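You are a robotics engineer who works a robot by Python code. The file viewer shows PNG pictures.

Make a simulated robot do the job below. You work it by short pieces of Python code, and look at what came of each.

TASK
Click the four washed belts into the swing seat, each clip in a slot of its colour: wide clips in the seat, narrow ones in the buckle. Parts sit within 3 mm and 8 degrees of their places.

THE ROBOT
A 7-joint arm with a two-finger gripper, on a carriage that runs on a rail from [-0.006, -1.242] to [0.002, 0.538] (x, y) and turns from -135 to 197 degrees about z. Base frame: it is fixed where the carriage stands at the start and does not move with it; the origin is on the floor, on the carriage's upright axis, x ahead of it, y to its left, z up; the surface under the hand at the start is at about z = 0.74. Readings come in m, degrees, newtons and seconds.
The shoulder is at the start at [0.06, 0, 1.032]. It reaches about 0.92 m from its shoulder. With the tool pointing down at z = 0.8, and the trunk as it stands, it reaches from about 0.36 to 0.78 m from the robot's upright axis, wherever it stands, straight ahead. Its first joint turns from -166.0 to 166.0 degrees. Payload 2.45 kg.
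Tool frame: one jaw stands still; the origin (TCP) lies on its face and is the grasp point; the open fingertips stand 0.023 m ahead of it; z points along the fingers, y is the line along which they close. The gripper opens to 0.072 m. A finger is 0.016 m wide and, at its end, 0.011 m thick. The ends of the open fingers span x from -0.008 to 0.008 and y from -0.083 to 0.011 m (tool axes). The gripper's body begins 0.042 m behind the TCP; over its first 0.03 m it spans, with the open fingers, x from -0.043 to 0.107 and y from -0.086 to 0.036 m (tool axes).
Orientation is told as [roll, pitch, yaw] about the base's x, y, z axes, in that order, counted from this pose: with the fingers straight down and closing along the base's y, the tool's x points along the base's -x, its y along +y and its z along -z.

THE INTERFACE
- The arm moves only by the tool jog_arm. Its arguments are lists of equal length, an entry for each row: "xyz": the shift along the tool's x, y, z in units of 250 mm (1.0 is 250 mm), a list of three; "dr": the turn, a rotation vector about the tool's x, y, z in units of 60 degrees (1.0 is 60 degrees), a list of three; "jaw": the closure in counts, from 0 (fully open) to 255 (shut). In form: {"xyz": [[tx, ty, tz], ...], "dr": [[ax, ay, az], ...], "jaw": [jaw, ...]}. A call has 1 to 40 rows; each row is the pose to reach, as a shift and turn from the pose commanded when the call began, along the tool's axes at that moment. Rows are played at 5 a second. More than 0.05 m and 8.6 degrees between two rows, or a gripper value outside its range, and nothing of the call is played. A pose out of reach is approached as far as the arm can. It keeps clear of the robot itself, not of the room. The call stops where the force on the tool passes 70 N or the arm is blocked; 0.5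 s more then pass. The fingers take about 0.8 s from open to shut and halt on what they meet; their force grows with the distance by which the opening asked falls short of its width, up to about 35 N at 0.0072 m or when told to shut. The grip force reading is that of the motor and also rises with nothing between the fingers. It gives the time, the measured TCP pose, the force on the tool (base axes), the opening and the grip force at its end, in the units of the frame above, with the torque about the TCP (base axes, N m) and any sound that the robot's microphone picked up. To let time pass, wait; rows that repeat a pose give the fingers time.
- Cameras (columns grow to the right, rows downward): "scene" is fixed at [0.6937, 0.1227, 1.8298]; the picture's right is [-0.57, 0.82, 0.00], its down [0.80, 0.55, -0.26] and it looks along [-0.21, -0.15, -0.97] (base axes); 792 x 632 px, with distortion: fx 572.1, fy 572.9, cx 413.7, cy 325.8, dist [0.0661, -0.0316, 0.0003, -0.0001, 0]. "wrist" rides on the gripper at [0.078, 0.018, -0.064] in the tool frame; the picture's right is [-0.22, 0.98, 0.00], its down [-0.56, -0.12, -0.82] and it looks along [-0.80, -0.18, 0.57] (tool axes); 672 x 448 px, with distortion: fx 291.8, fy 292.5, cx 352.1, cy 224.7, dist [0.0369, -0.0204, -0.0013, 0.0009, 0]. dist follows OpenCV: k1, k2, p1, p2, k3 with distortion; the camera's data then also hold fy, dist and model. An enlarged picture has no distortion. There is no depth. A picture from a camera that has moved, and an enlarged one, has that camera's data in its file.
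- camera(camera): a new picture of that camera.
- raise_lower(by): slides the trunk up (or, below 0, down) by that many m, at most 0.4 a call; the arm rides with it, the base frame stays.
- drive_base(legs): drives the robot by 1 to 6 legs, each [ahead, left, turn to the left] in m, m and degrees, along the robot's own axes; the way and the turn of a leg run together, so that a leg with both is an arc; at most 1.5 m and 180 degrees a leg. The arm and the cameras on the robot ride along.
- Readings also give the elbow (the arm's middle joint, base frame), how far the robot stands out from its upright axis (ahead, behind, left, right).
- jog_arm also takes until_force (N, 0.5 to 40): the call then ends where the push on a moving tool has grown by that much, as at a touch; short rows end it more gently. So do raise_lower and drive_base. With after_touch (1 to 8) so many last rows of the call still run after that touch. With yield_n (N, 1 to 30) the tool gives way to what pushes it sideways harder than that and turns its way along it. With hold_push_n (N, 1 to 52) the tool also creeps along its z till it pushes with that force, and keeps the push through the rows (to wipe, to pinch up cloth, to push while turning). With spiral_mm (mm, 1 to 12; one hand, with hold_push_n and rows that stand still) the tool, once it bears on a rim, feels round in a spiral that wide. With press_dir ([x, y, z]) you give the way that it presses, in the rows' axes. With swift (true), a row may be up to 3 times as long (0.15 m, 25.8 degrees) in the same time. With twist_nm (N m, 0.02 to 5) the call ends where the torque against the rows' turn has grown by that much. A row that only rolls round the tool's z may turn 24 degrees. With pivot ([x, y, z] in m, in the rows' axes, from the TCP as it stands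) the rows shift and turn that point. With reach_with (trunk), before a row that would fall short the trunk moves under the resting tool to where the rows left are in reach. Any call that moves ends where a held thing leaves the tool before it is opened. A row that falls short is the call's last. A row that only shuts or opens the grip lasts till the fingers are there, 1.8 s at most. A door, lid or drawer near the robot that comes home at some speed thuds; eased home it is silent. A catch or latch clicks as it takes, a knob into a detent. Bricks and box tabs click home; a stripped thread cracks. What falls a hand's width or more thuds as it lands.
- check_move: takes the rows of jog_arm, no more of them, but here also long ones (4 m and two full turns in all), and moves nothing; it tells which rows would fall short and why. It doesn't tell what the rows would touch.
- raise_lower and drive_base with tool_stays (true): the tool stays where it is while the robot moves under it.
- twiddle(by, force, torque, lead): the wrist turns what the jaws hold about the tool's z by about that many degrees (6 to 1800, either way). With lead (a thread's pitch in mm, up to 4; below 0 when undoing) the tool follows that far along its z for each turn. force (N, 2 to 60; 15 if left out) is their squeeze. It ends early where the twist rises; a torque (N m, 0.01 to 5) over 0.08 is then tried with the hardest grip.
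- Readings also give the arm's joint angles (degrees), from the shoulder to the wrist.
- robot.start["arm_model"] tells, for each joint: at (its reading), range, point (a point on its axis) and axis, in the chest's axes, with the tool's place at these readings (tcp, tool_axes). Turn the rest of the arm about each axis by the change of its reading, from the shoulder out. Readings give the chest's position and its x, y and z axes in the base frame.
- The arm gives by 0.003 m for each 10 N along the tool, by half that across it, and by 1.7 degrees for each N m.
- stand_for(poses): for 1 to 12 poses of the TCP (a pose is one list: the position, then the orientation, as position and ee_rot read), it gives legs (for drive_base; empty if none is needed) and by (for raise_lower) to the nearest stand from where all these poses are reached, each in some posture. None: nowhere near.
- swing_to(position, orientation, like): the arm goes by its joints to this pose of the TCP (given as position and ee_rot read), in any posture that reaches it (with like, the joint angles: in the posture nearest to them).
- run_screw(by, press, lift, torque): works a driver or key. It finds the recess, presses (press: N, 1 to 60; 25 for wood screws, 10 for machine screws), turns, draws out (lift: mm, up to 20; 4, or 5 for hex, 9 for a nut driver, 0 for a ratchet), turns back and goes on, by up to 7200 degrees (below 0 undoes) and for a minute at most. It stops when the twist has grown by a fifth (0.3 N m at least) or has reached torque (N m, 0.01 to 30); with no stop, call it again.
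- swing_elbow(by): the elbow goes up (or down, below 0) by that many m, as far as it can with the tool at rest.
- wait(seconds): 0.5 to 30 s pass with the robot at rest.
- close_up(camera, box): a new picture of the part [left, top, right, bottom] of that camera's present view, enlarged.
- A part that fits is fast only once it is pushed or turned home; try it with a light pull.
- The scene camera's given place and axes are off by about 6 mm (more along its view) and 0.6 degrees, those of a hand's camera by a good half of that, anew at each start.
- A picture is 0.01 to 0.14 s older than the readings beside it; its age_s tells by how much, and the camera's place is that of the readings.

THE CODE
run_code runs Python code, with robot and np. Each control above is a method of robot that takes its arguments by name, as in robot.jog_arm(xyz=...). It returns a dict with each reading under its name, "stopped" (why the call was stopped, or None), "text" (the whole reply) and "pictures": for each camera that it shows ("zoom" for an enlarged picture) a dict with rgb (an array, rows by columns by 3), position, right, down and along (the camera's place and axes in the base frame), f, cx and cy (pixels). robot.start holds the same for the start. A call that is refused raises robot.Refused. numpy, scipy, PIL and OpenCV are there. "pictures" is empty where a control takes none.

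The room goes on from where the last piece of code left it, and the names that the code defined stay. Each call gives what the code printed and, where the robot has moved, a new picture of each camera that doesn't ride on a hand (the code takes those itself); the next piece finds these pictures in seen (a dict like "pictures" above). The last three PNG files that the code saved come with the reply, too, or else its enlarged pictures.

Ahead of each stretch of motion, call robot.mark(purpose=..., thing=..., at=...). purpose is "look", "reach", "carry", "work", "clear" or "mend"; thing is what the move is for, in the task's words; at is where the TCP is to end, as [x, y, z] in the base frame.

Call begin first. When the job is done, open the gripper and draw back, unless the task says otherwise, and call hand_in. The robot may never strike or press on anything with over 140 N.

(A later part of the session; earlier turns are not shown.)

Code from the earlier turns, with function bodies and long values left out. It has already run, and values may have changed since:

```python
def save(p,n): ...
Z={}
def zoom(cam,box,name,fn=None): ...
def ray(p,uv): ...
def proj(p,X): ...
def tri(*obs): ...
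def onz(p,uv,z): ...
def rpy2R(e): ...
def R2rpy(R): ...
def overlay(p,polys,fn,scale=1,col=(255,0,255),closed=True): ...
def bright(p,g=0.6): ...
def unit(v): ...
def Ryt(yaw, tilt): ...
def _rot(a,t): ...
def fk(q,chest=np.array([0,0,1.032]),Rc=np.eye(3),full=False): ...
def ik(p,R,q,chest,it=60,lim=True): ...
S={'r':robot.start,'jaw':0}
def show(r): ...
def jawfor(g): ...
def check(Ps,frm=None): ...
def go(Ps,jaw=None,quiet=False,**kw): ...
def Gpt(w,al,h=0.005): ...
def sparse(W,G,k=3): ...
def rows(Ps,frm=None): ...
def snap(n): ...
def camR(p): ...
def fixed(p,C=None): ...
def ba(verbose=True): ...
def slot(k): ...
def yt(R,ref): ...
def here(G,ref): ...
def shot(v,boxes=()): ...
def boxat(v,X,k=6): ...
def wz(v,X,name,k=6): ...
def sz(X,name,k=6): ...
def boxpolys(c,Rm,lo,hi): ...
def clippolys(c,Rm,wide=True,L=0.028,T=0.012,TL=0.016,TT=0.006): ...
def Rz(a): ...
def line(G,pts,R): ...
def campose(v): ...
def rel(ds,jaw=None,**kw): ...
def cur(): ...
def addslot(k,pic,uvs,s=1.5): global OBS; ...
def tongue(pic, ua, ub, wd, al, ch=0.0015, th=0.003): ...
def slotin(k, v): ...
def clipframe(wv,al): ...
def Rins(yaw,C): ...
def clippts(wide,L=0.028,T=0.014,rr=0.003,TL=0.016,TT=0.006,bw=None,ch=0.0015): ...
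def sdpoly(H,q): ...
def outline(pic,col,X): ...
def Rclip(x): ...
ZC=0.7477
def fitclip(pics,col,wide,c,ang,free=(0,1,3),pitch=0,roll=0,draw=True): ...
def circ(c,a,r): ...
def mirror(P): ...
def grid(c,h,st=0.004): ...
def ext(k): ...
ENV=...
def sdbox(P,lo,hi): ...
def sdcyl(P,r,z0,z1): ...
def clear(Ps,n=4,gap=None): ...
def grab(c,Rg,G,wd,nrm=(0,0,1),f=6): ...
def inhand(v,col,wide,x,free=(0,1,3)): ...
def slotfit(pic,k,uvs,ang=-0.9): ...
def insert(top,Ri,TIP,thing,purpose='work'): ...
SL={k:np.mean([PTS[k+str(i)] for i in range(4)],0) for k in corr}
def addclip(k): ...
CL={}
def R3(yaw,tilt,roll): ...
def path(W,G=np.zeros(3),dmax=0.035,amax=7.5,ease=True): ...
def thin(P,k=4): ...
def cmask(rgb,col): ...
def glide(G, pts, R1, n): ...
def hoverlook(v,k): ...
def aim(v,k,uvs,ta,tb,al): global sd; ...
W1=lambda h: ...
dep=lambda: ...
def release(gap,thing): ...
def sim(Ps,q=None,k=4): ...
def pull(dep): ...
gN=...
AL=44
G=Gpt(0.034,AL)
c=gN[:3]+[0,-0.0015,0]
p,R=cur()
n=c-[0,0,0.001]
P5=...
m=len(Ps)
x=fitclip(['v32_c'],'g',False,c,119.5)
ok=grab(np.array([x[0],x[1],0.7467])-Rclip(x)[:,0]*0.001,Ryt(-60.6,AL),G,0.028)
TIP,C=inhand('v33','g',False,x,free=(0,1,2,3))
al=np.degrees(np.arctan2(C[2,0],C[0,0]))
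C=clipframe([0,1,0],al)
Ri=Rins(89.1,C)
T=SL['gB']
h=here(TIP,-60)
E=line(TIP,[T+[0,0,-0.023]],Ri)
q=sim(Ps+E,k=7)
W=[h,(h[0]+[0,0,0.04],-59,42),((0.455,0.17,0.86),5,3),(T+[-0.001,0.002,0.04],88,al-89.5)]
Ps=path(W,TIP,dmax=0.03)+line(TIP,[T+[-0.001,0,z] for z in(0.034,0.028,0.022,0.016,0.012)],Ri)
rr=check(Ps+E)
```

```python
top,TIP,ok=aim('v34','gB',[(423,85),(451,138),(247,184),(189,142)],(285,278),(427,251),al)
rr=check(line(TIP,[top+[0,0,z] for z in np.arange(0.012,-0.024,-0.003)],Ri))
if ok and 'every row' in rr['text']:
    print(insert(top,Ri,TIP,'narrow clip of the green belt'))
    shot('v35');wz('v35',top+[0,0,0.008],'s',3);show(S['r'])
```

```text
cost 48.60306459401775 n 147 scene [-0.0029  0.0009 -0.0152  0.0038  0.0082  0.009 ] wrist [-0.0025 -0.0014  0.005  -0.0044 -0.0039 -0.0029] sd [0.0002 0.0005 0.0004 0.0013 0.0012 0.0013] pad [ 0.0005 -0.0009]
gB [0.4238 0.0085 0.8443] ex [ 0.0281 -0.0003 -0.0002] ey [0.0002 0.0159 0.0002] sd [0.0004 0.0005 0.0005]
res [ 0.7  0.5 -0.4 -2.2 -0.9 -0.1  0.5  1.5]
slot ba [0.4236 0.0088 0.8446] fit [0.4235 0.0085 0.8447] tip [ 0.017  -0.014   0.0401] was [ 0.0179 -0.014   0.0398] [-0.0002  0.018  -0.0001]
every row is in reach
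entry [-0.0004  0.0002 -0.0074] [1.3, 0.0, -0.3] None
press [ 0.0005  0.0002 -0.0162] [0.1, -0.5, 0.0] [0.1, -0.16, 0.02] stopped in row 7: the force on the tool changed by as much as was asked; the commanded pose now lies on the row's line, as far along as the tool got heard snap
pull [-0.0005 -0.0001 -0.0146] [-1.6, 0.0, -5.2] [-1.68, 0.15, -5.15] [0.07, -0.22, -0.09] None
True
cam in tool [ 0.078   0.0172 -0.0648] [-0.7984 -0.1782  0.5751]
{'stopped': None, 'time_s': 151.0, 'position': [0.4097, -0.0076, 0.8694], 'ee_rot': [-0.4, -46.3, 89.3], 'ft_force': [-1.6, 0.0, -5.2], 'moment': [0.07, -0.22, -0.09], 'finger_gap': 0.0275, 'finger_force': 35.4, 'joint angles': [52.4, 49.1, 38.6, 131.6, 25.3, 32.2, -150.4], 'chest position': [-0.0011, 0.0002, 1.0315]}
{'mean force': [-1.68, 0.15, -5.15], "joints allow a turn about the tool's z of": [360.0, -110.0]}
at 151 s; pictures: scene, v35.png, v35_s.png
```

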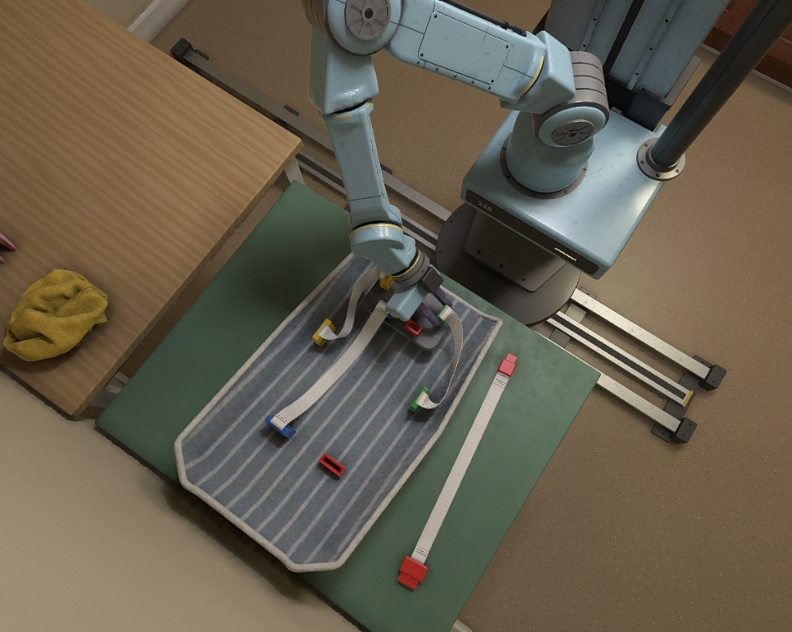

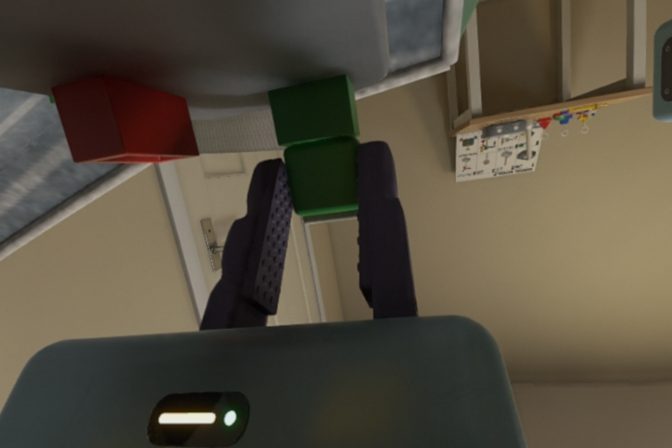

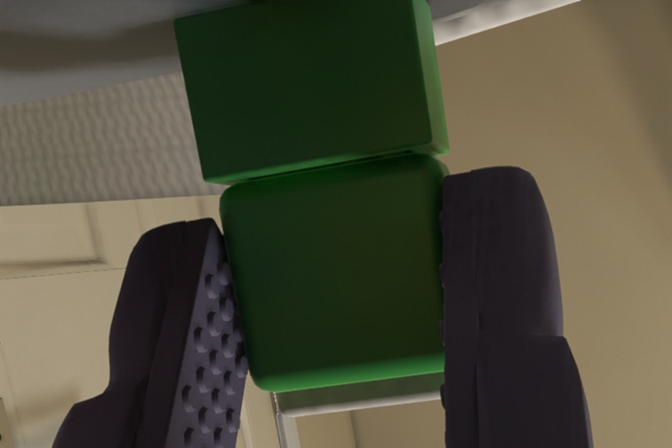

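```python
assert release(0.040,'narrow clip of the green belt');addclip('gB');GS=112
c=CL['rW'][:3]+[0,-0.002,0]
for a_ in(40,45,50): print(a_);clear(line(Gpt(0.05,a_),[c+[0,0,z] for z in(-0.001,0.02,0.04,0.06,0.08)],Ryt(187,a_)),4)
AL=47;G=Gpt(0.05,AL);h=here(G,90)
W=[h,(h[0]+[-0.002,0,0.05],89,-42),((0.60,0.17,0.95),145,22),(c+[-0.025,0.008,0.10],185,46),(c+[0,0,0.022],187,AL)]
P1=path(W,G);clear(P1,5,0.04);P2=line(G,[c],Ryt(187,AL));T=SL['rS']
P3=path([(c,7,-AL,-180),(c+[-0.005,0.012,0.06],8,-AL,-178),((0.765,0.345,1.02),15,-50,-140),((0.777,0.125,0.99),5,-47,-60),(T+[0.022,0.03,0.08],0,-43,-8),(T+[0,0,0.01],-1,-43,0)],G);clear(P3,4)
g=Gpt(0.034,40);n=np.array([0.595,0.225,0.7465]);B=SL['rB']+[0,0,0.03]
P4=path([(T+[0,0,0.015],-1,-43),(T+[-0.015,0,0.055],0,-40),((0.63,0.13,0.93),-10,5),(n+[0,0,0.085],-20,37),(n,-22,40)],g)
P5=path([(n,-22,40,0),(n+[-0.045,0,0.085],-21,41,-5),((0.48,0.12,0.955),-13,45,-55),((0.46,0.01,0.965),-3,50,-130),(B+[0,0,0.03],-1,50,-175),(B-[0,0,0.022],-1,50,-180)],g)
check(thin(P1)+P2+thin(P3)+thin(P4)+thin(P5));q=sim(P1+P2,k=6);q=sim(P3,q,8);q=sim(P4,q,8);q=sim(P5,q,6)
```

```text
release [0.3, -0.8, 0.0] 0.0395 None
40
[((0.0114, 0), ('wrist', 'rim')), ((0.0143, 0), ('l6', 'rim')), ((0.0244, 1), ('flange', 'rim')), ((0.0285, 0), ('motor', 'table'))]
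45
[((0.0056, 0), ('wrist', 'rim')), ((0.0114, 0), ('l6', 'rim')), ((0.0224, 0), ('motor', 'table')), ((0.0233, 2), ('flange', 'rim'))]
50
[((-0.0005, 0), ('wrist', 'rim')), ((0.0083, 0), ('l6', 'rim')), ((0.0162, 0), ('motor', 'table')), ((0.0209, 2), ('flange', 'rim'))]
[((0.0032, 0), ('fing', 'clipgB')), ((0.0089, 0), ('cam', 'clipyB')), ((0.013, 0), ('fing', 'slotgB')), ((0.0136, 24), ('l6', 'rim')), ((0.0142, 0), ('cam', 'slotyB'))]
[((0.0116, 0), ('wrist', 'rim')), ((0.0135, 0), ('l6', 'rim')), ((0.0272, 1), ('flange', 'rim')), ((0.0321, 32), ('cam', 'clipgS'))]
would fall short: row 29, 30 (row 29: joint 7 at its end (1 is at the shoulder); short by 0.01 m and 5.0 degrees; another posture of the arm reaches the last pose; with reach_with the robot looks for a place from which the rows are in reach)
5 [  24.   27.   26.  126.    4.   41. -125.] 0.0 elbow [ 0.259 -0.071  1.379]
11 [ -12.   30.    9.  108.  -36.   46. -107.] 0.0 elbow [0.29  0.054 1.363]
17 [ -23.   44.   -4.   94.  -64.   23. -100.] 0.0 elbow [0.344 0.12  1.297]
23 [-31.  73. -31.  69. -56. -15. -86.] 0.0 elbow [0.412 0.186 1.116]
25 [-31.  78. -34.  67. -51. -16. -87.] 0.0 elbow [0.416 0.19  1.084]
7 [-18.  51.  10.  75. -75.  16. -90.] 0.0 elbow [0.381 0.113 1.255]
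15 [-23.  45.  -3.  83. -61.   8. -37.] 0.0 elbow [0.346 0.122 1.294]
23 [-16.  43.  -8.  90. -35.   1.  -6.] 0.0002 elbow [0.355 0.079 1.301]
31 [ -8.  51.  -8.  95.  -9. -10.  20.] 0.0 elbow [0.394 0.041 1.259]
32 [ -8.  52.  -8.  96.  -8. -12.  21.] 0.0002 elbow [0.398 0.041 1.254]
7 [-11.  45.   4.  82. -20.  63.   7.] 0.0 elbow [0.365 0.061 1.294]
15 [-13.  78.  10.  49. -17. 103.   2.] 0.0 elbow [0.452 0.096 1.078]
16 [-13.  80.  10.  48. -17. 102.   2.] 0.0001 elbow [0.453 0.096 1.068]
5 [ -6.  55.  18.  80. -18.  97. -13.] 0.0 elbow [0.407 0.051 1.236]
11 [ 11.  45.  31.  93. -32. 104. -59.] 0.0 elbow [ 0.369 -0.038  1.293]
17 [  24.   48.   42.   96.  -48.  114. -106.] 0.0 elbow [ 0.361 -0.107  1.283]
23 [  33.   53.   50.   94.  -63.  122. -154.] 0.0 elbow [ 0.36  -0.16   1.255]
29 [  44.   74.   67.   92.  -80.  120. -172.] 0.0639 elbow [ 0.366 -0.25   1.125]
30 [  44.   75.   66.   92.  -80.  118. -172.] 0.0663 elbow [ 0.368 -0.25   1.119]
at 152 s; pictures: scene
```

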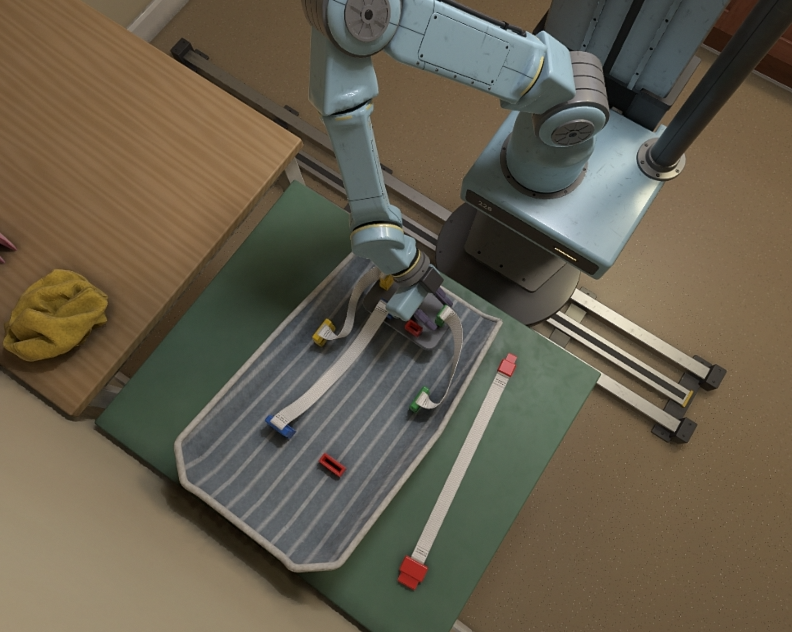

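```python
AL=41;G=Gpt(0.05,AL);h=here(G,90)
clear(line(Gpt(0.044,AL,0.0065),[SL['rS']+[0,0,0.014]],Ryt(-1,AL-90)),3)
W=[h,(h[0]+[-0.002,0,0.05],89,-42),((0.60,0.17,0.95),145,20),(c+[-0.02,0.01,0.10],185,40),(c+[-0.001,0,0.022],187,AL)]
P1=path(W,G);clear(P1,5,0.04);P2=line(G,[c],Ryt(187,AL));rr=check(P1+P2);assert 'every row' in rr['text']
robot.mark(purpose='reach',thing='wide clip of the red belt',at=list(P2[0][0]));m=len(P1)
r=go(P1,jaw=np.interp(range(m),[0,5,14,m],[jawfor(.040)]*2+[jawfor(.057)]*2))
shot('v36');wz('v36',c+[0.008,0,0],'c',3);x=fitclip(['v36_c'],'r',True,c,7);print(here(G,180));sz((0.7,0.15,0.9),'s36',3)
```

```text
[((0.0256, 0), ('cam', 'clipgS')), ((0.0463, 0), ('cam', 'slotgS')), ((0.0465, 0), ('cam', 'seat'))]
[((0.0032, 0), ('fing', 'clipgB')), ((0.0089, 0), ('cam', 'clipyB')), ((0.0128, 0), ('fing', 'slotgB')), ((0.0141, 0), ('cam', 'slotyB')), ((0.0167, 24), ('l6', 'rim'))]
every row is in reach
{'stopped': None, 'time_s': 157.6, 'position': [0.8094, 0.1794, 0.7887], 'ee_rot': [0.3, 40.8, -172.7], 'ft_force': [0.4, 0.1, 1.1], 'moment': [0.0, -0.03, -0.01], 'finger_gap': 0.0559, 'finger_force': 0.2, 'joint angles': [-12.8, 71.1, 3.8, 64.1, -64.2, 9.6, -118.1], 'chest position': [-0.0006, 0.0006, 1.0343]}
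{"joints allow a turn about the tool's z of": [360.0, -60.0]}
cam in tool [ 0.078   0.0172 -0.0648] [-0.7984 -0.1782  0.5751]
clip [0.8151 0.2065 0.7477] yaw,pitch,roll [7.1 0.  0. ] med 1.87
(array([0.8144, 0.2043, 0.7722]), np.float64(187.24750487549127), np.float64(40.764332263184066))
at 158 s; pictures: scene, v36.png, v36_c.png, s36.png
```

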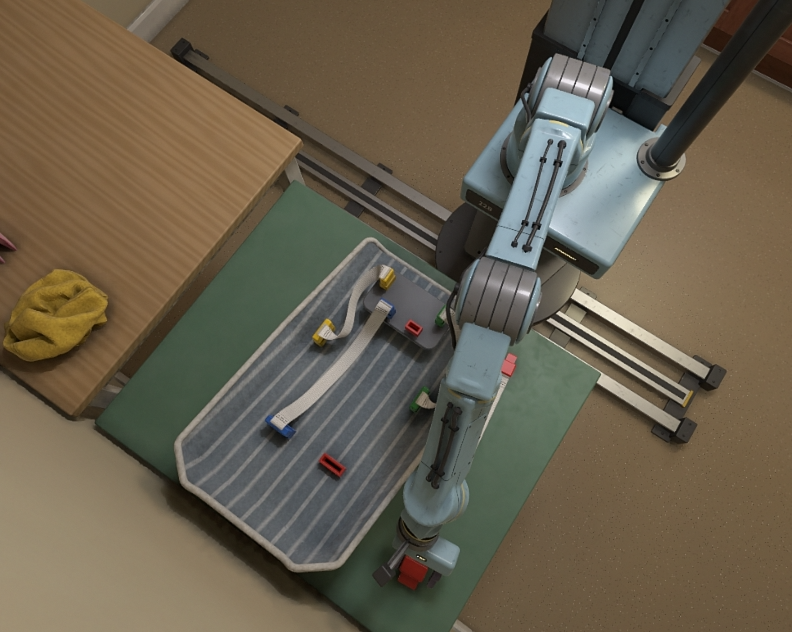

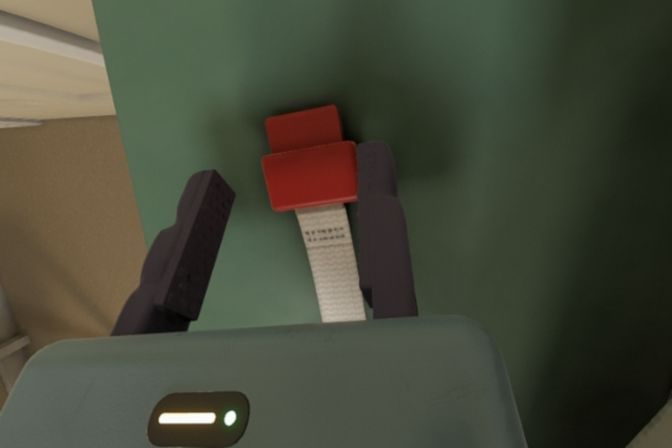

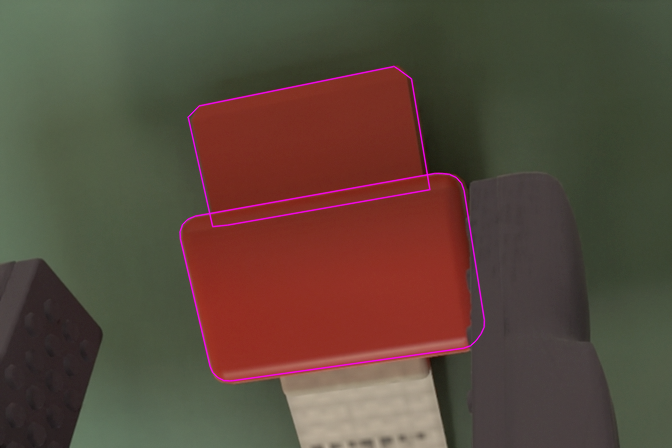

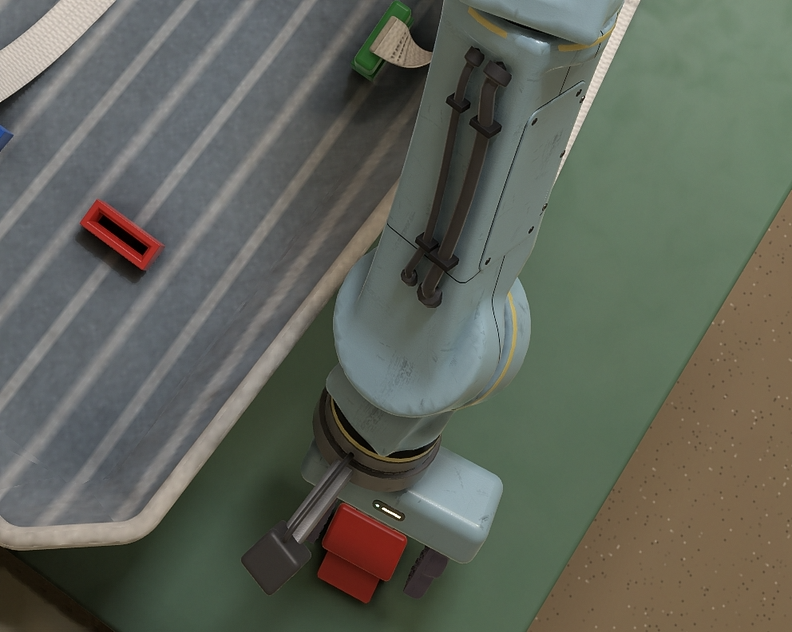

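```python
x=fitclip(['v36_c'],'r',True,c,7,free=(0,1,2,3),draw=False);dz=np.clip(0.6*(x[2]-0.748),0,0.0015);print(dz)
ok=grab(np.array([x[0],x[1],0.7467+dz])-Rclip(x)[:,0]*0.0015,Ryt(187.1,AL),G,0.044);assert ok
shot('v37');TIP,C=inhand('v37','r',True,x,free=(0,1,2,3));print(here(G,180))
al=np.degrees(np.arctan2(C[2,0],C[0,0]));C=clipframe([0,1,0],al);Ri=Rins(-0.9,C);T=SL['rS'];G=TIP-C[:,0]*0.0293;c=here(G,180)[0]
W=[(c,7.1,-al,-180),(c+[-0.005,0.012,0.06],8,-al-1,-178),((0.765,0.34,1.012),15,-52,-140),((0.777,0.125,0.985),5,-50,-60),(T+[0.022,0.03,0.08],0,al-90,-8),(T+[0.003,0.003,0.053],-0.9,al-90,-0.5),(T+[0,0,0.04],-0.9,al-90,0)]
Ps=path(W,G,dmax=0.03);print(len(Ps));clear(Ps,4,0.044);rr=check(Ps);q=sim(Ps,k=6)
```

```text
clip [0.8149 0.2055 0.7498] yaw,pitch,roll [6.9 0.  0. ] med 0.66
0.0010511505836368507
{'stopped': None, 'time_s': 159.3, 'position': [0.8087, 0.1804, 0.7639], 'ee_rot': [0.0, 41.5, -173.0], 'ft_force': [-0.5, -0.7, -0.3], 'moment': [0.0, 0.02, 0.02], 'finger_gap': 0.0559, 'finger_force': 0.0, 'joint angles': [-15.4, 73.7, -1.3, 63.0, -63.4, 5.5, -112.6], 'chest position': [-0.0005, 0.0006, 1.0343]}
{"joints allow a turn about the tool's z of": [360.0, -70.0]}
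{'stopped': None, 'time_s': 160.4, 'position': [0.8069, 0.1839, 0.7632], 'ee_rot': [0.0, 41.5, -173.1], 'ft_force': [-0.1, -0.7, 0.4], 'moment': [-0.01, 0.0, 0.05], 'finger_gap': 0.0436, 'finger_force': 34.7, 'joint angles': [-15.6, 73.7, -1.4, 63.0, -63.4, 5.6, -112.5], 'chest position': [-0.0006, 0.0005, 1.0343]}
{"joints allow a turn about the tool's z of": [360.0, -70.0]}
cam in tool [ 0.078   0.0172 -0.0648] [-0.7985 -0.1782  0.5751]
clip [0.8149 0.206  0.7482] yaw,pitch,roll [7.3 0.  0. ] med 1.22
tip [ 0.0199 -0.022   0.038 ] alpha 41.313598550314616 y [0.0045 1.     0.0008]
(array([0.8129, 0.2089, 0.7461]), np.float64(186.98862197898922), np.float64(41.31293760268619))
34
[((0.0108, 0), ('fing', 'table')), ((0.0193, 0), ('l6', 'rim')), ((0.0195, 0), ('wrist', 'rim')), ((0.0292, 33), ('fing', 'slotrS'))]
every row is in reach
5 [ -20.   58.   -1.   73.  -60.    8. -108.] 0.0 elbow [0.404 0.123 1.214]
11 [-32.  48.  -9.  76. -46.   8. -84.] 0.0 elbow [0.342 0.168 1.276]
17 [-30.  46. -16.  86. -25.  -2. -58.] 0.0 elbow [0.339 0.149 1.291]
23 [-19.  44. -12.  92.  -6.  -6. -38.] 0.0 elbow [0.355 0.096 1.299]
29 [-10.  46.  -5.  93.  13.  -9. -19.] 0.0 elbow [0.374 0.053 1.289]
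33 [  0.  49.   3.  99.  19. -19.  -8.] 0.0001 elbow [0.39  0.002 1.273]
at 160 s; pictures: scene, v37.png, v37_c.png
```

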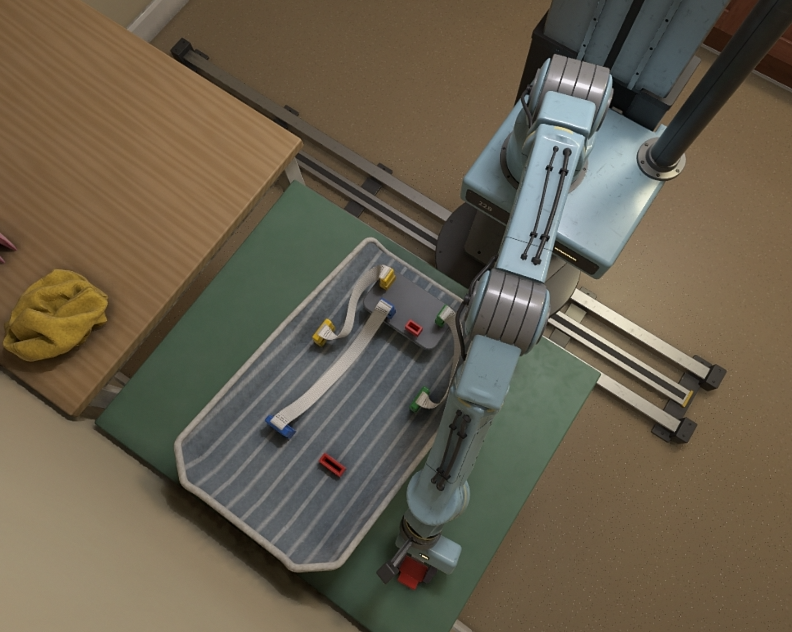

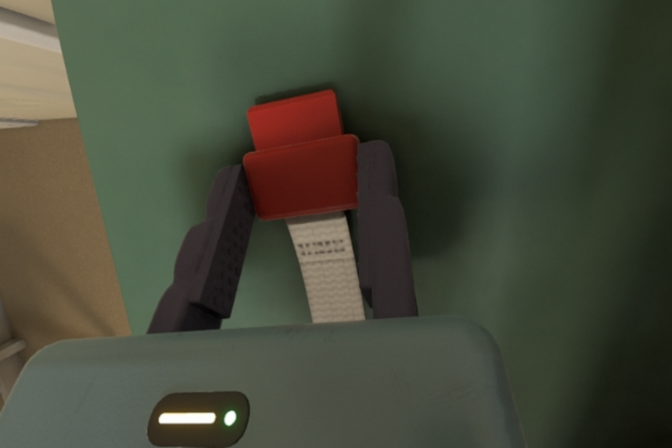

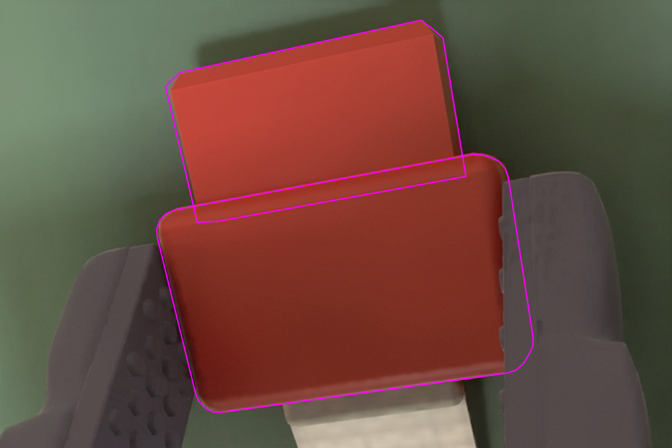

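```python
robot.mark(purpose='carry',thing='wide clip of the red belt',at=list(T+[0,0,-0.016]-Ri@TIP))
r=go(Ps);hoverlook('v38','rS');sz((0.66,0.12,0.8),'s38',2.5)
```

```text
{'stopped': None, 'time_s': 167.7, 'position': [0.7325, 0.0199, 0.8996], 'ee_rot': [-0.2, -48.8, -0.3], 'ft_force': [-0.1, 1.2, 0.1], 'moment': [0.02, 0.0, 0.03], 'finger_gap': 0.0442, 'finger_force': 34.7, 'joint angles': [0.9, 48.9, 4.7, 98.8, 20.1, -19.9, -10.4], 'chest position': [-0.0007, 0.0005, 1.0343]}
{"joints allow a turn about the tool's z of": [270.0, -340.0]}
cam in tool [ 0.0779  0.0173 -0.0647] [-0.7985 -0.1782  0.575 ]
[[117.9, 160.8], [484.5, 77.8], [509.4, 114.7], [188.8, 184.5]]
tip [ 0.7469 -0.0018  0.8573]
at 168 s; pictures: scene, v38.png, v38_s.png, s38.png
```

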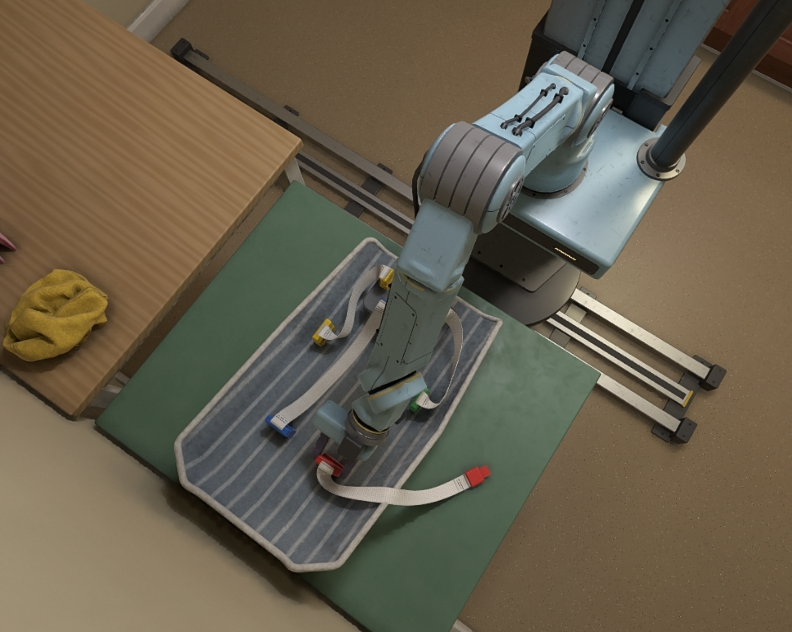

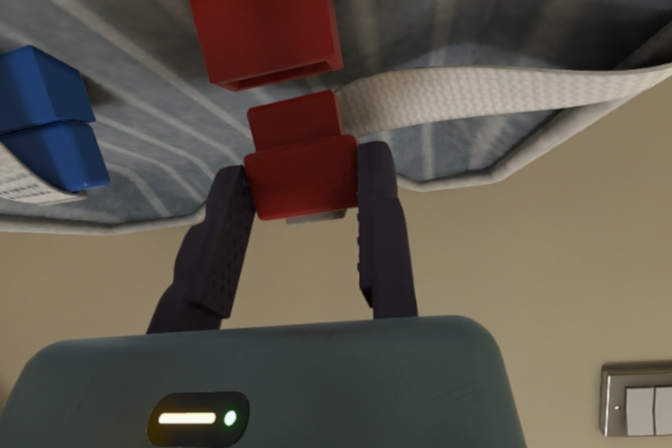

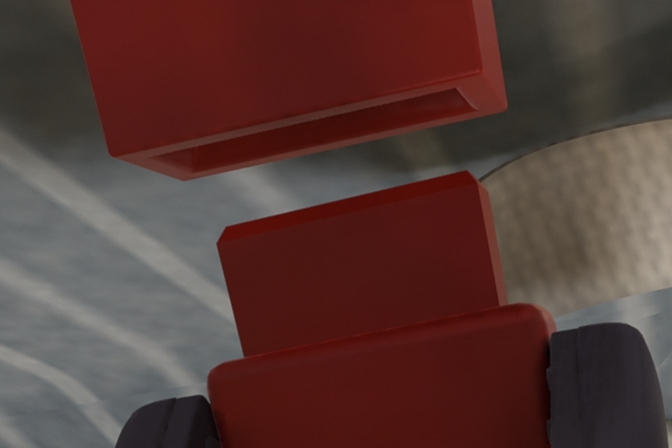

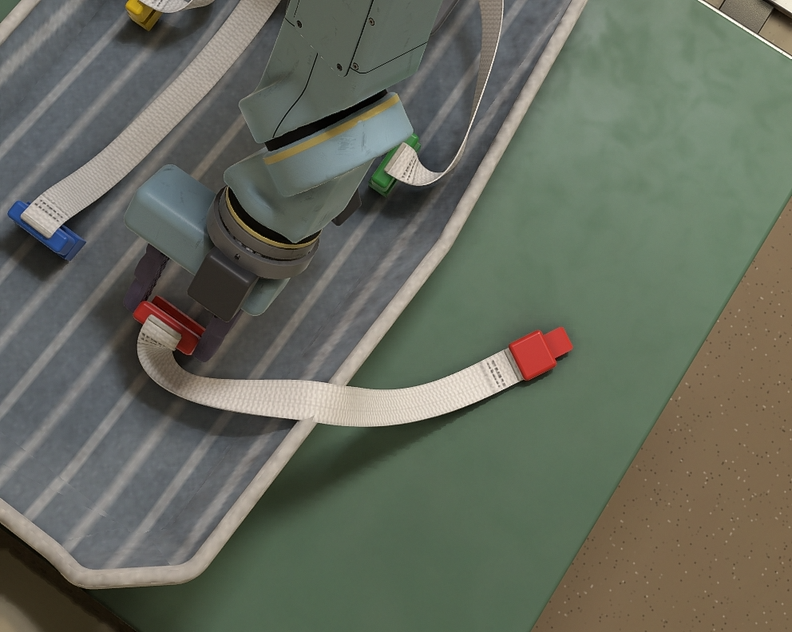

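```python
top,TIP,ok=aim('v38','rS',[(109,155),(482,70),(508,109),(183,180)],(217,243),(478,183),al)
if ok:
    print(insert(top,Ri,TIP,'wide clip of the red belt'))
    shot('v39');wz('v39',top+[0,0,0.008],'s',3);show(S['r'])
    n=onz(fixed(Z['s38']),(533,355),0.754);sz(n,'s_rN');rN=fitclip(['s_rN'],'r',False,(n[0],n[1],ZC),150)
```

```text
cost 50.476188959737534 n 155 scene [-0.0027  0.0005 -0.0147  0.0036  0.008   0.0087] wrist [-0.0025 -0.0015  0.0052 -0.0044 -0.0039 -0.0031] sd [0.0002 0.0005 0.0003 0.0013 0.0012 0.0012] pad [ 0.0004 -0.0009]
rS [ 0.7468 -0.0038  0.8495] ex [ 0.0162 -0.0001  0.    ] ey [0.0006 0.0443 0.    ] sd [0.0005 0.0004 0.0005]
res [ 0.3  0.1  0.3  0.2 -0.2 -0.3 -0.5 -0.1]
slot ba [ 0.7465 -0.0039  0.8493] fit [ 0.7456 -0.0036  0.8496] tip [ 0.0181 -0.023   0.04  ] was [ 0.0199 -0.022   0.038 ] [0.0005 0.0341 0.0003]
entry [ 0.0002 -0.0003 -0.0039] [-2.2, 1.9, 1.2] None
press [-0.0001 -0.0003 -0.0138] [-1.8, 1.0, 10.9] [0.22, -0.03, -0.01] None heard snap
pull [-0.      0.0003 -0.0143] [-1.9, 2.8, 1.8] [-2.14, 1.94, 1.69] [0.37, -0.06, 0.06] None
pull [-0.0001  0.0003 -0.0143] [-1.8, 1.9, -2.4] [-2.05, 1.69, -2.73] [0.37, -0.11, 0.1] None
True
cam in tool [ 0.078   0.0172 -0.0648] [-0.7984 -0.1782  0.575 ]
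{'stopped': None, 'time_s': 172.9, 'position': [0.7308, 0.0181, 0.8751], 'ee_rot': [1.1, -48.5, -1.7], 'ft_force': [-1.8, 1.9, -2.4], 'moment': [0.37, -0.11, 0.1], 'finger_gap': 0.0442, 'finger_force': 34.8, 'joint angles': [2.0, 51.3, 5.9, 98.8, 19.7, -22.1, -9.0], 'chest position': [-0.0005, -0.0, 1.0332]}
{'mean force': [-2.05, 1.69, -2.73], "joints allow a turn about the tool's z of": [270.0, -340.0]}
clip [0.623  0.214  0.7477] yaw,pitch,roll [149.3   0.    0. ] med 1.02
at 173 s; pictures: scene, v39.png, v39_s.png, s_rN.png
```

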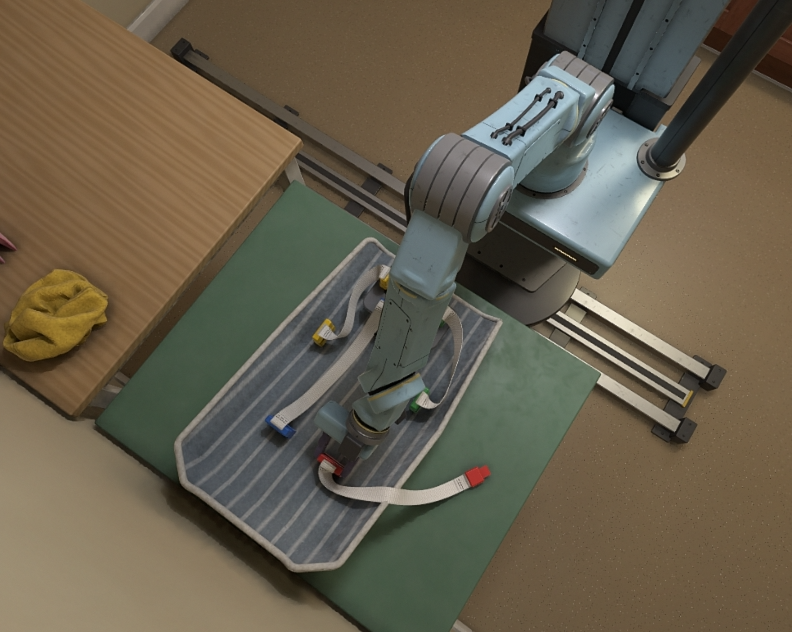

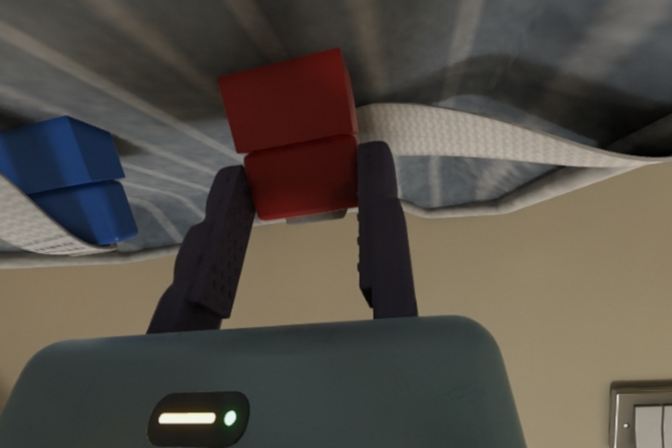

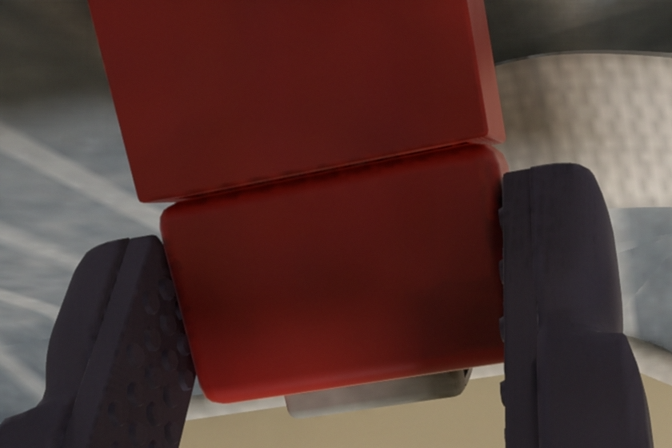

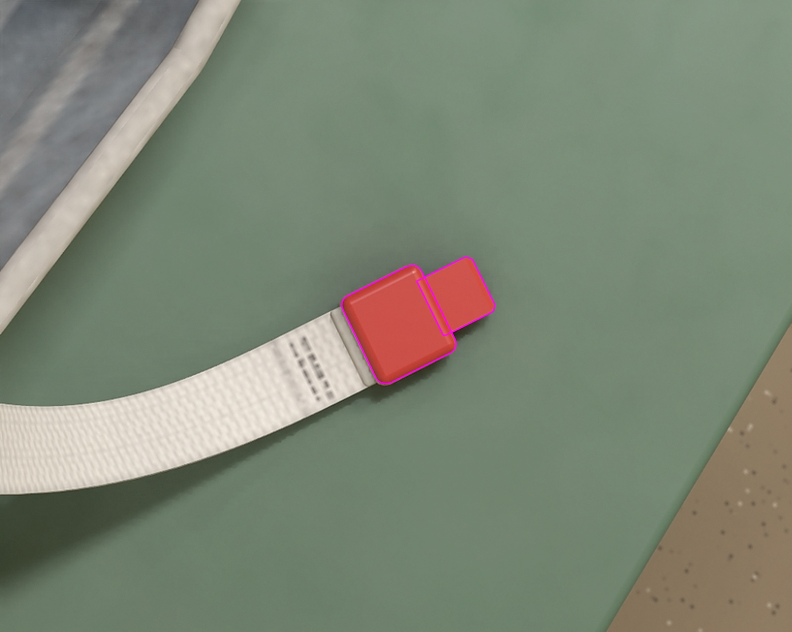

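```python
assert release(0.055,'wide clip of the red belt');addclip('rS')
fitclip(['s_rN'],'r',False,rN[:3],150,free=(0,1,3,4),draw=False)
c=rN[:3]+[0,-0.0005,0]
for a_ in(28,31,34,37,40):
    print(a_);clear(line(Gpt(0.034,a_),[c+[0,0,-0.001]],Ryt(-30,a_)),3);clear(line(Gpt(0.034,a_),[c+[0,0,z] for z in(0.01,0.022,0.035,0.05,0.07)],Ryt(-30,a_)),2);clear(line(Gpt(0.0294,a_,0.0065),[SL['rB']+[0,0,0.015]],Ryt(179,a_-90)),3)
```

```text
release [0.9, 0.3, -0.1] 0.0551 None
clip [0.623  0.214  0.7477] yaw,pitch,roll [149.3   1.4   0. ] med 1.0
28
[((0.0176, 0), ('body', 'rim')), ((0.0371, 0), ('wrist', 'rim')), ((0.0422, 0), ('motor', 'table'))]
[((0.0131, 0), ('body', 'rim')), ((0.0439, 0), ('wrist', 'rim'))]
[((0.0161, 0), ('cam', 'seat')), ((0.0477, 0), ('body', 'clipgS')), ((0.0486, 0), ('body', 'clipbB'))]
31
[((0.0177, 0), ('body', 'rim')), ((0.0292, 0), ('wrist', 'rim')), ((0.0381, 0), ('l6', 'rim'))]
[((0.0111, 1), ('body', 'rim')), ((0.0357, 0), ('wrist', 'rim'))]
[((0.0215, 0), ('cam', 'seat')), ((0.0481, 0), ('body', 'clipbB')), ((0.0511, 0), ('body', 'clipgS'))]
34
[((0.0176, 0), ('body', 'rim')), ((0.0214, 0), ('wrist', 'rim')), ((0.0327, 0), ('l6', 'rim'))]
[((0.0086, 1), ('body', 'rim')), ((0.0275, 0), ('wrist', 'rim'))]
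[((0.0278, 0), ('cam', 'seat')), ((0.0476, 0), ('body', 'clipbB')), ((0.052, 0), ('motor', 'clipbB'))]
37
[((0.0138, 0), ('wrist', 'rim')), ((0.0175, 0), ('body', 'rim')), ((0.0268, 0), ('l6', 'rim'))]
[((0.0083, 1), ('body', 'rim')), ((0.0194, 0), ('wrist', 'rim'))]
[((0.0339, 0), ('cam', 'seat')), ((0.0471, 0), ('body', 'clipbB')), ((0.0516, 0), ('motor', 'clipbB'))]
40
[((0.0066, 0), ('wrist', 'rim')), ((0.0171, 0), ('body', 'rim')), ((0.0215, 0), ('l6', 'rim'))]
[((0.0059, 2), ('body', 'rim')), ((0.0115, 0), ('wrist', 'rim'))]
[((0.0408, 0), ('cam', 'seat')), ((0.0468, 0), ('body', 'clipbB')), ((0.0513, 0), ('motor', 'clipbB'))]
at 174 s; pictures: scene
```

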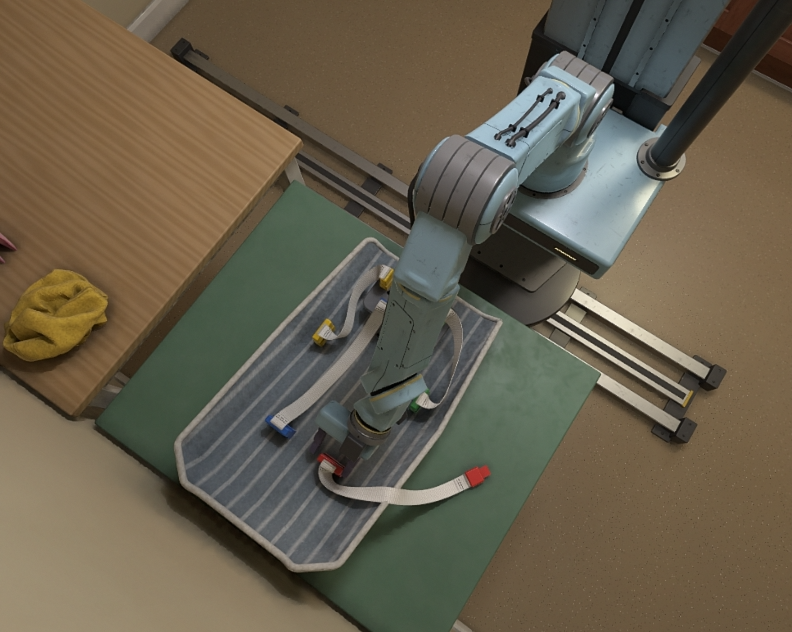

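```python
AL=36;G=Gpt(0.034,AL);h=here(G,0);n=c-[0,0,0.001];B=SL['rB']+[0,0,0.03]
W=[h,(h[0]+[-0.012,0.001,0.042],-2,-46),((0.655,0.15,0.94),-16,5),(c+[-0.008,0.016,0.09],-29,33),(c+[-0.001,0.004,0.022],-30.3,AL)]
P1=path(W,G,dmax=0.03);clear(P1,5,0.05);q0=sim(P1+line(G,[n],Ryt(-30.3,AL)),k=6)
def simc(Ps,q,ch):
    E=0
    for p,R in Ps: q,e=ik(p,R,q,ch);E=max(E,e)
    print(q.round(0),round(E,4),fk(q,ch,full=True)[2][3].round(3));return q
for dy in(0.1,0.15,0.2):
    ch=np.array([0,0,1.033]);a=np.array([0.505,0.15,1.0])
    q=simc(path([(n,-30,AL,0),(n+[-0.035,0.015,0.09],-28,37,-3),(a,-12,45,-30)],G),q0,ch)
    b=a-[0,dy,0];ch=ch-[0,dy,0]
    q=simc(path([(b,-12,45,-30),((0.46,-0.012,0.97),-3,52,-120),(B+[-0.002,0.002,0.035],-1,54,-175),(B-[0,0,0.024],-1,54,-180)],G),q,ch)
rr=check(P1+line(G,[n],Ryt(-30.3,AL)));assert 'every row' in rr['text']
robot.mark(purpose='reach',thing='narrow clip of the red belt',at=list(n-Ryt(-30.3,AL)@G));m=len(P1)
r=go(P1,jaw=np.interp(range(m),[0,5,11,m],[jawfor(.055)]*2+[jawfor(.042)]*2))
shot('v40');wz('v40',c+Rclip(rN)[:,0]*0.008,'c',3);x=fitclip(['v40_c'],'r',False,c,149.3,free=(0,1,2,3));print(here(G,-30))
```

```text
[((0.0022, 0), ('fing', 'cliprS')), ((0.0115, 17), ('body', 'rim')), ((0.0143, 0), ('fing', 'slotrS')), ((0.0242, 17), ('fing', 'table')), ((0.0297, 0), ('fing', 'seat'))]
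5 [-29.  46. -30.  90.  19.  36. -13.] 0.0001 elbow [0.344 0.134 1.293]
11 [-28.  60. -26.  61.   3. 100.  -8.] 0.0 elbow [0.392 0.158 1.208]
17 [-22.  78. -21.  48.   9. 107.  -6.] 0.0001 elbow [0.44  0.139 1.082]
18 [-21.  81. -20.  46.  10. 106.  -6.] 0.0 elbow [0.443 0.136 1.063]
[-16.  43.  -5.  82. -22. 121. -53.] 0.0001 [0.354 0.082 1.304]
[  31.   85.   72.   88.  -88.  131. -172.] 0.0039 [ 0.425 -0.279  1.058]
[-16.  43.  -5.  82. -22. 121. -53.] 0.0001 [0.354 0.082 1.304]
[  21.   76.   59.   86.  -69.  118. -172.] 0.0001 [ 0.444 -0.264  1.11 ]
[-16.  43.  -5.  82. -22. 121. -53.] 0.0001 [0.354 0.082 1.304]
[  13.   73.   52.   83.  -58.  113. -172.] 0.0002 [ 0.452 -0.259  1.128]
every row is in reach
{'stopped': None, 'time_s': 178.0, 'position': [0.6353, 0.226, 0.7869], 'ee_rot': [-0.3, 35.9, -30.4], 'ft_force': [-0.6, -0.1, -0.3], 'moment': [0.01, 0.0, -0.01], 'finger_gap': 0.041, 'finger_force': 0.1, 'joint angles': [-21.0, 77.7, -17.8, 48.4, 7.2, 105.7, -4.5], 'chest position': [-0.0004, -0.0001, 1.033]}
{"joints allow a turn about the tool's z of": [220.0, -190.0]}
cam in tool [ 0.078   0.0172 -0.0648] [-0.7985 -0.1782  0.5751]
clip [0.6234 0.2128 0.7488] yaw,pitch,roll [149.3   0.    0. ] med 0.47
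(array([0.6198, 0.2148, 0.7687]), np.float64(-30.391102733689486), np.float64(35.80100803603072))
at 178 s; pictures: scene, v40.png, v40_c.png
```

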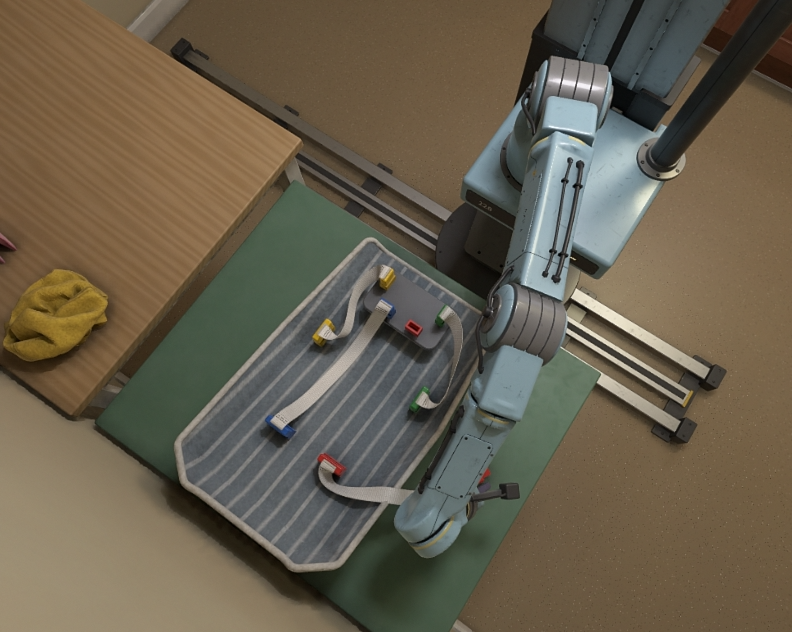

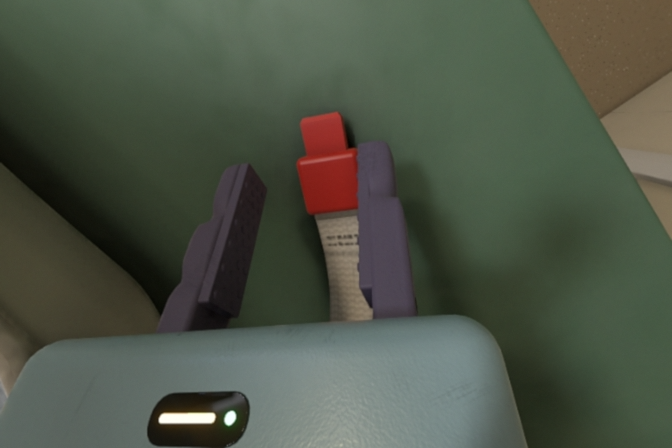

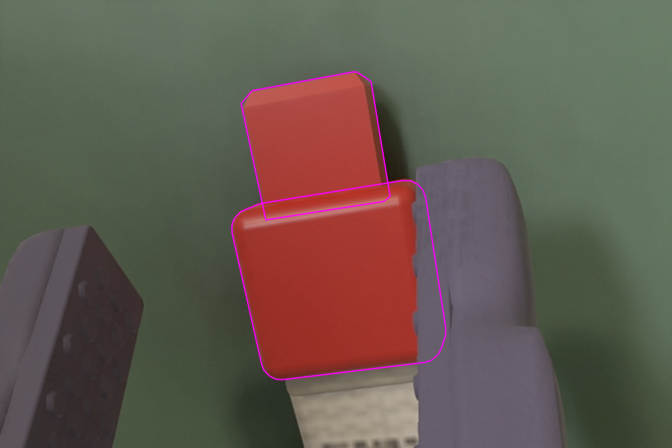

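```python
Rg=Ryt(-30.5,AL);t=np.array([x[0],x[1],0.747])-Rclip(x)[:,0]*0.002;off=(here(G,-30)[0]-t)*[1,1,0]
Ps=line(G,[t+off*k+[0,0,z] for z,k in((0.017,0.8),(0.012,0.5),(0.007,0.25),(0.003,0.05),(0.001,0),(0,0))],Rg);clear(Ps,2)
r=go(Ps,until_force=6);assert not r['stopped']
shot('v41');wz('v41',x[:3]+Rclip(x)[:,0]*0.008,'c',3);x2=fitclip(['v41_c'],'r',False,x[:3],149.3,free=(0,1,2,3));e=Rclip(x2).T@(x2[:3]-here(G,-30)[0]);print(e)
if abs(e[0]-0.002)<0.0025 and abs(e[1])<0.003 and abs(x2[3]-149.4)<3:
    d=-Rg[:,1]*0.0025;r=rel([d,d],jaw=[jawfor(0.032),255])
    shot('v42');TIP,C=inhand('v42','r',False,x2,free=(0,1,2,3))
```

```text
[((0.0103, 0), ('body', 'rim')), ((0.0139, 5), ('wrist', 'rim'))]
{'stopped': None, 'time_s': 179.5, 'position': [0.6422, 0.2228, 0.7657], 'ee_rot': [0.4, 36.2, -30.5], 'ft_force': [-0.1, 0.4, -0.8], 'moment': [0.0, 0.02, 0.01], 'finger_gap': 0.041, 'finger_force': 0.1, 'joint angles': [-19.9, 80.8, -17.3, 44.9, 7.8, 105.5, -4.2], 'chest position': [-0.0005, -0.0001, 1.033]}
{"joints allow a turn about the tool's z of": [220.0, -190.0]}
cam in tool [ 0.078   0.0172 -0.0648] [-0.7984 -0.1781  0.5751]
clip [0.6236 0.2133 0.7486] yaw,pitch,roll [148.9   0.    0. ] med 0.58
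[ 0.0021  0.0008 -0.    ]
{'stopped': None, 'time_s': 180.1, 'position': [0.6399, 0.221, 0.7664], 'ee_rot': [0.5, 36.2, -30.5], 'ft_force': [-0.2, -1.1, 0.1], 'moment': [-0.03, 0.04, 0.01], 'finger_gap': 0.0276, 'finger_force': 34.8, 'joint angles': [-19.8, 80.4, -17.2, 45.8, 7.9, 105.0, -4.4], 'chest position': [-0.0005, -0.0001, 1.033]}
{"joints allow a turn about the tool's z of": [220.0, -190.0]}
cam in tool [ 0.078   0.0172 -0.0648] [-0.7984 -0.1782  0.5751]
clip [0.6221 0.2136 0.7482] yaw,pitch,roll [143.8   0.    0. ] med 3.93
tip [ 0.0208 -0.0136  0.0375] alpha 36.14617378351246 y [-0.08    0.9955 -0.05  ]
at 180 s; pictures: scene, v41_c.png, v42.png, v42_c.png
```

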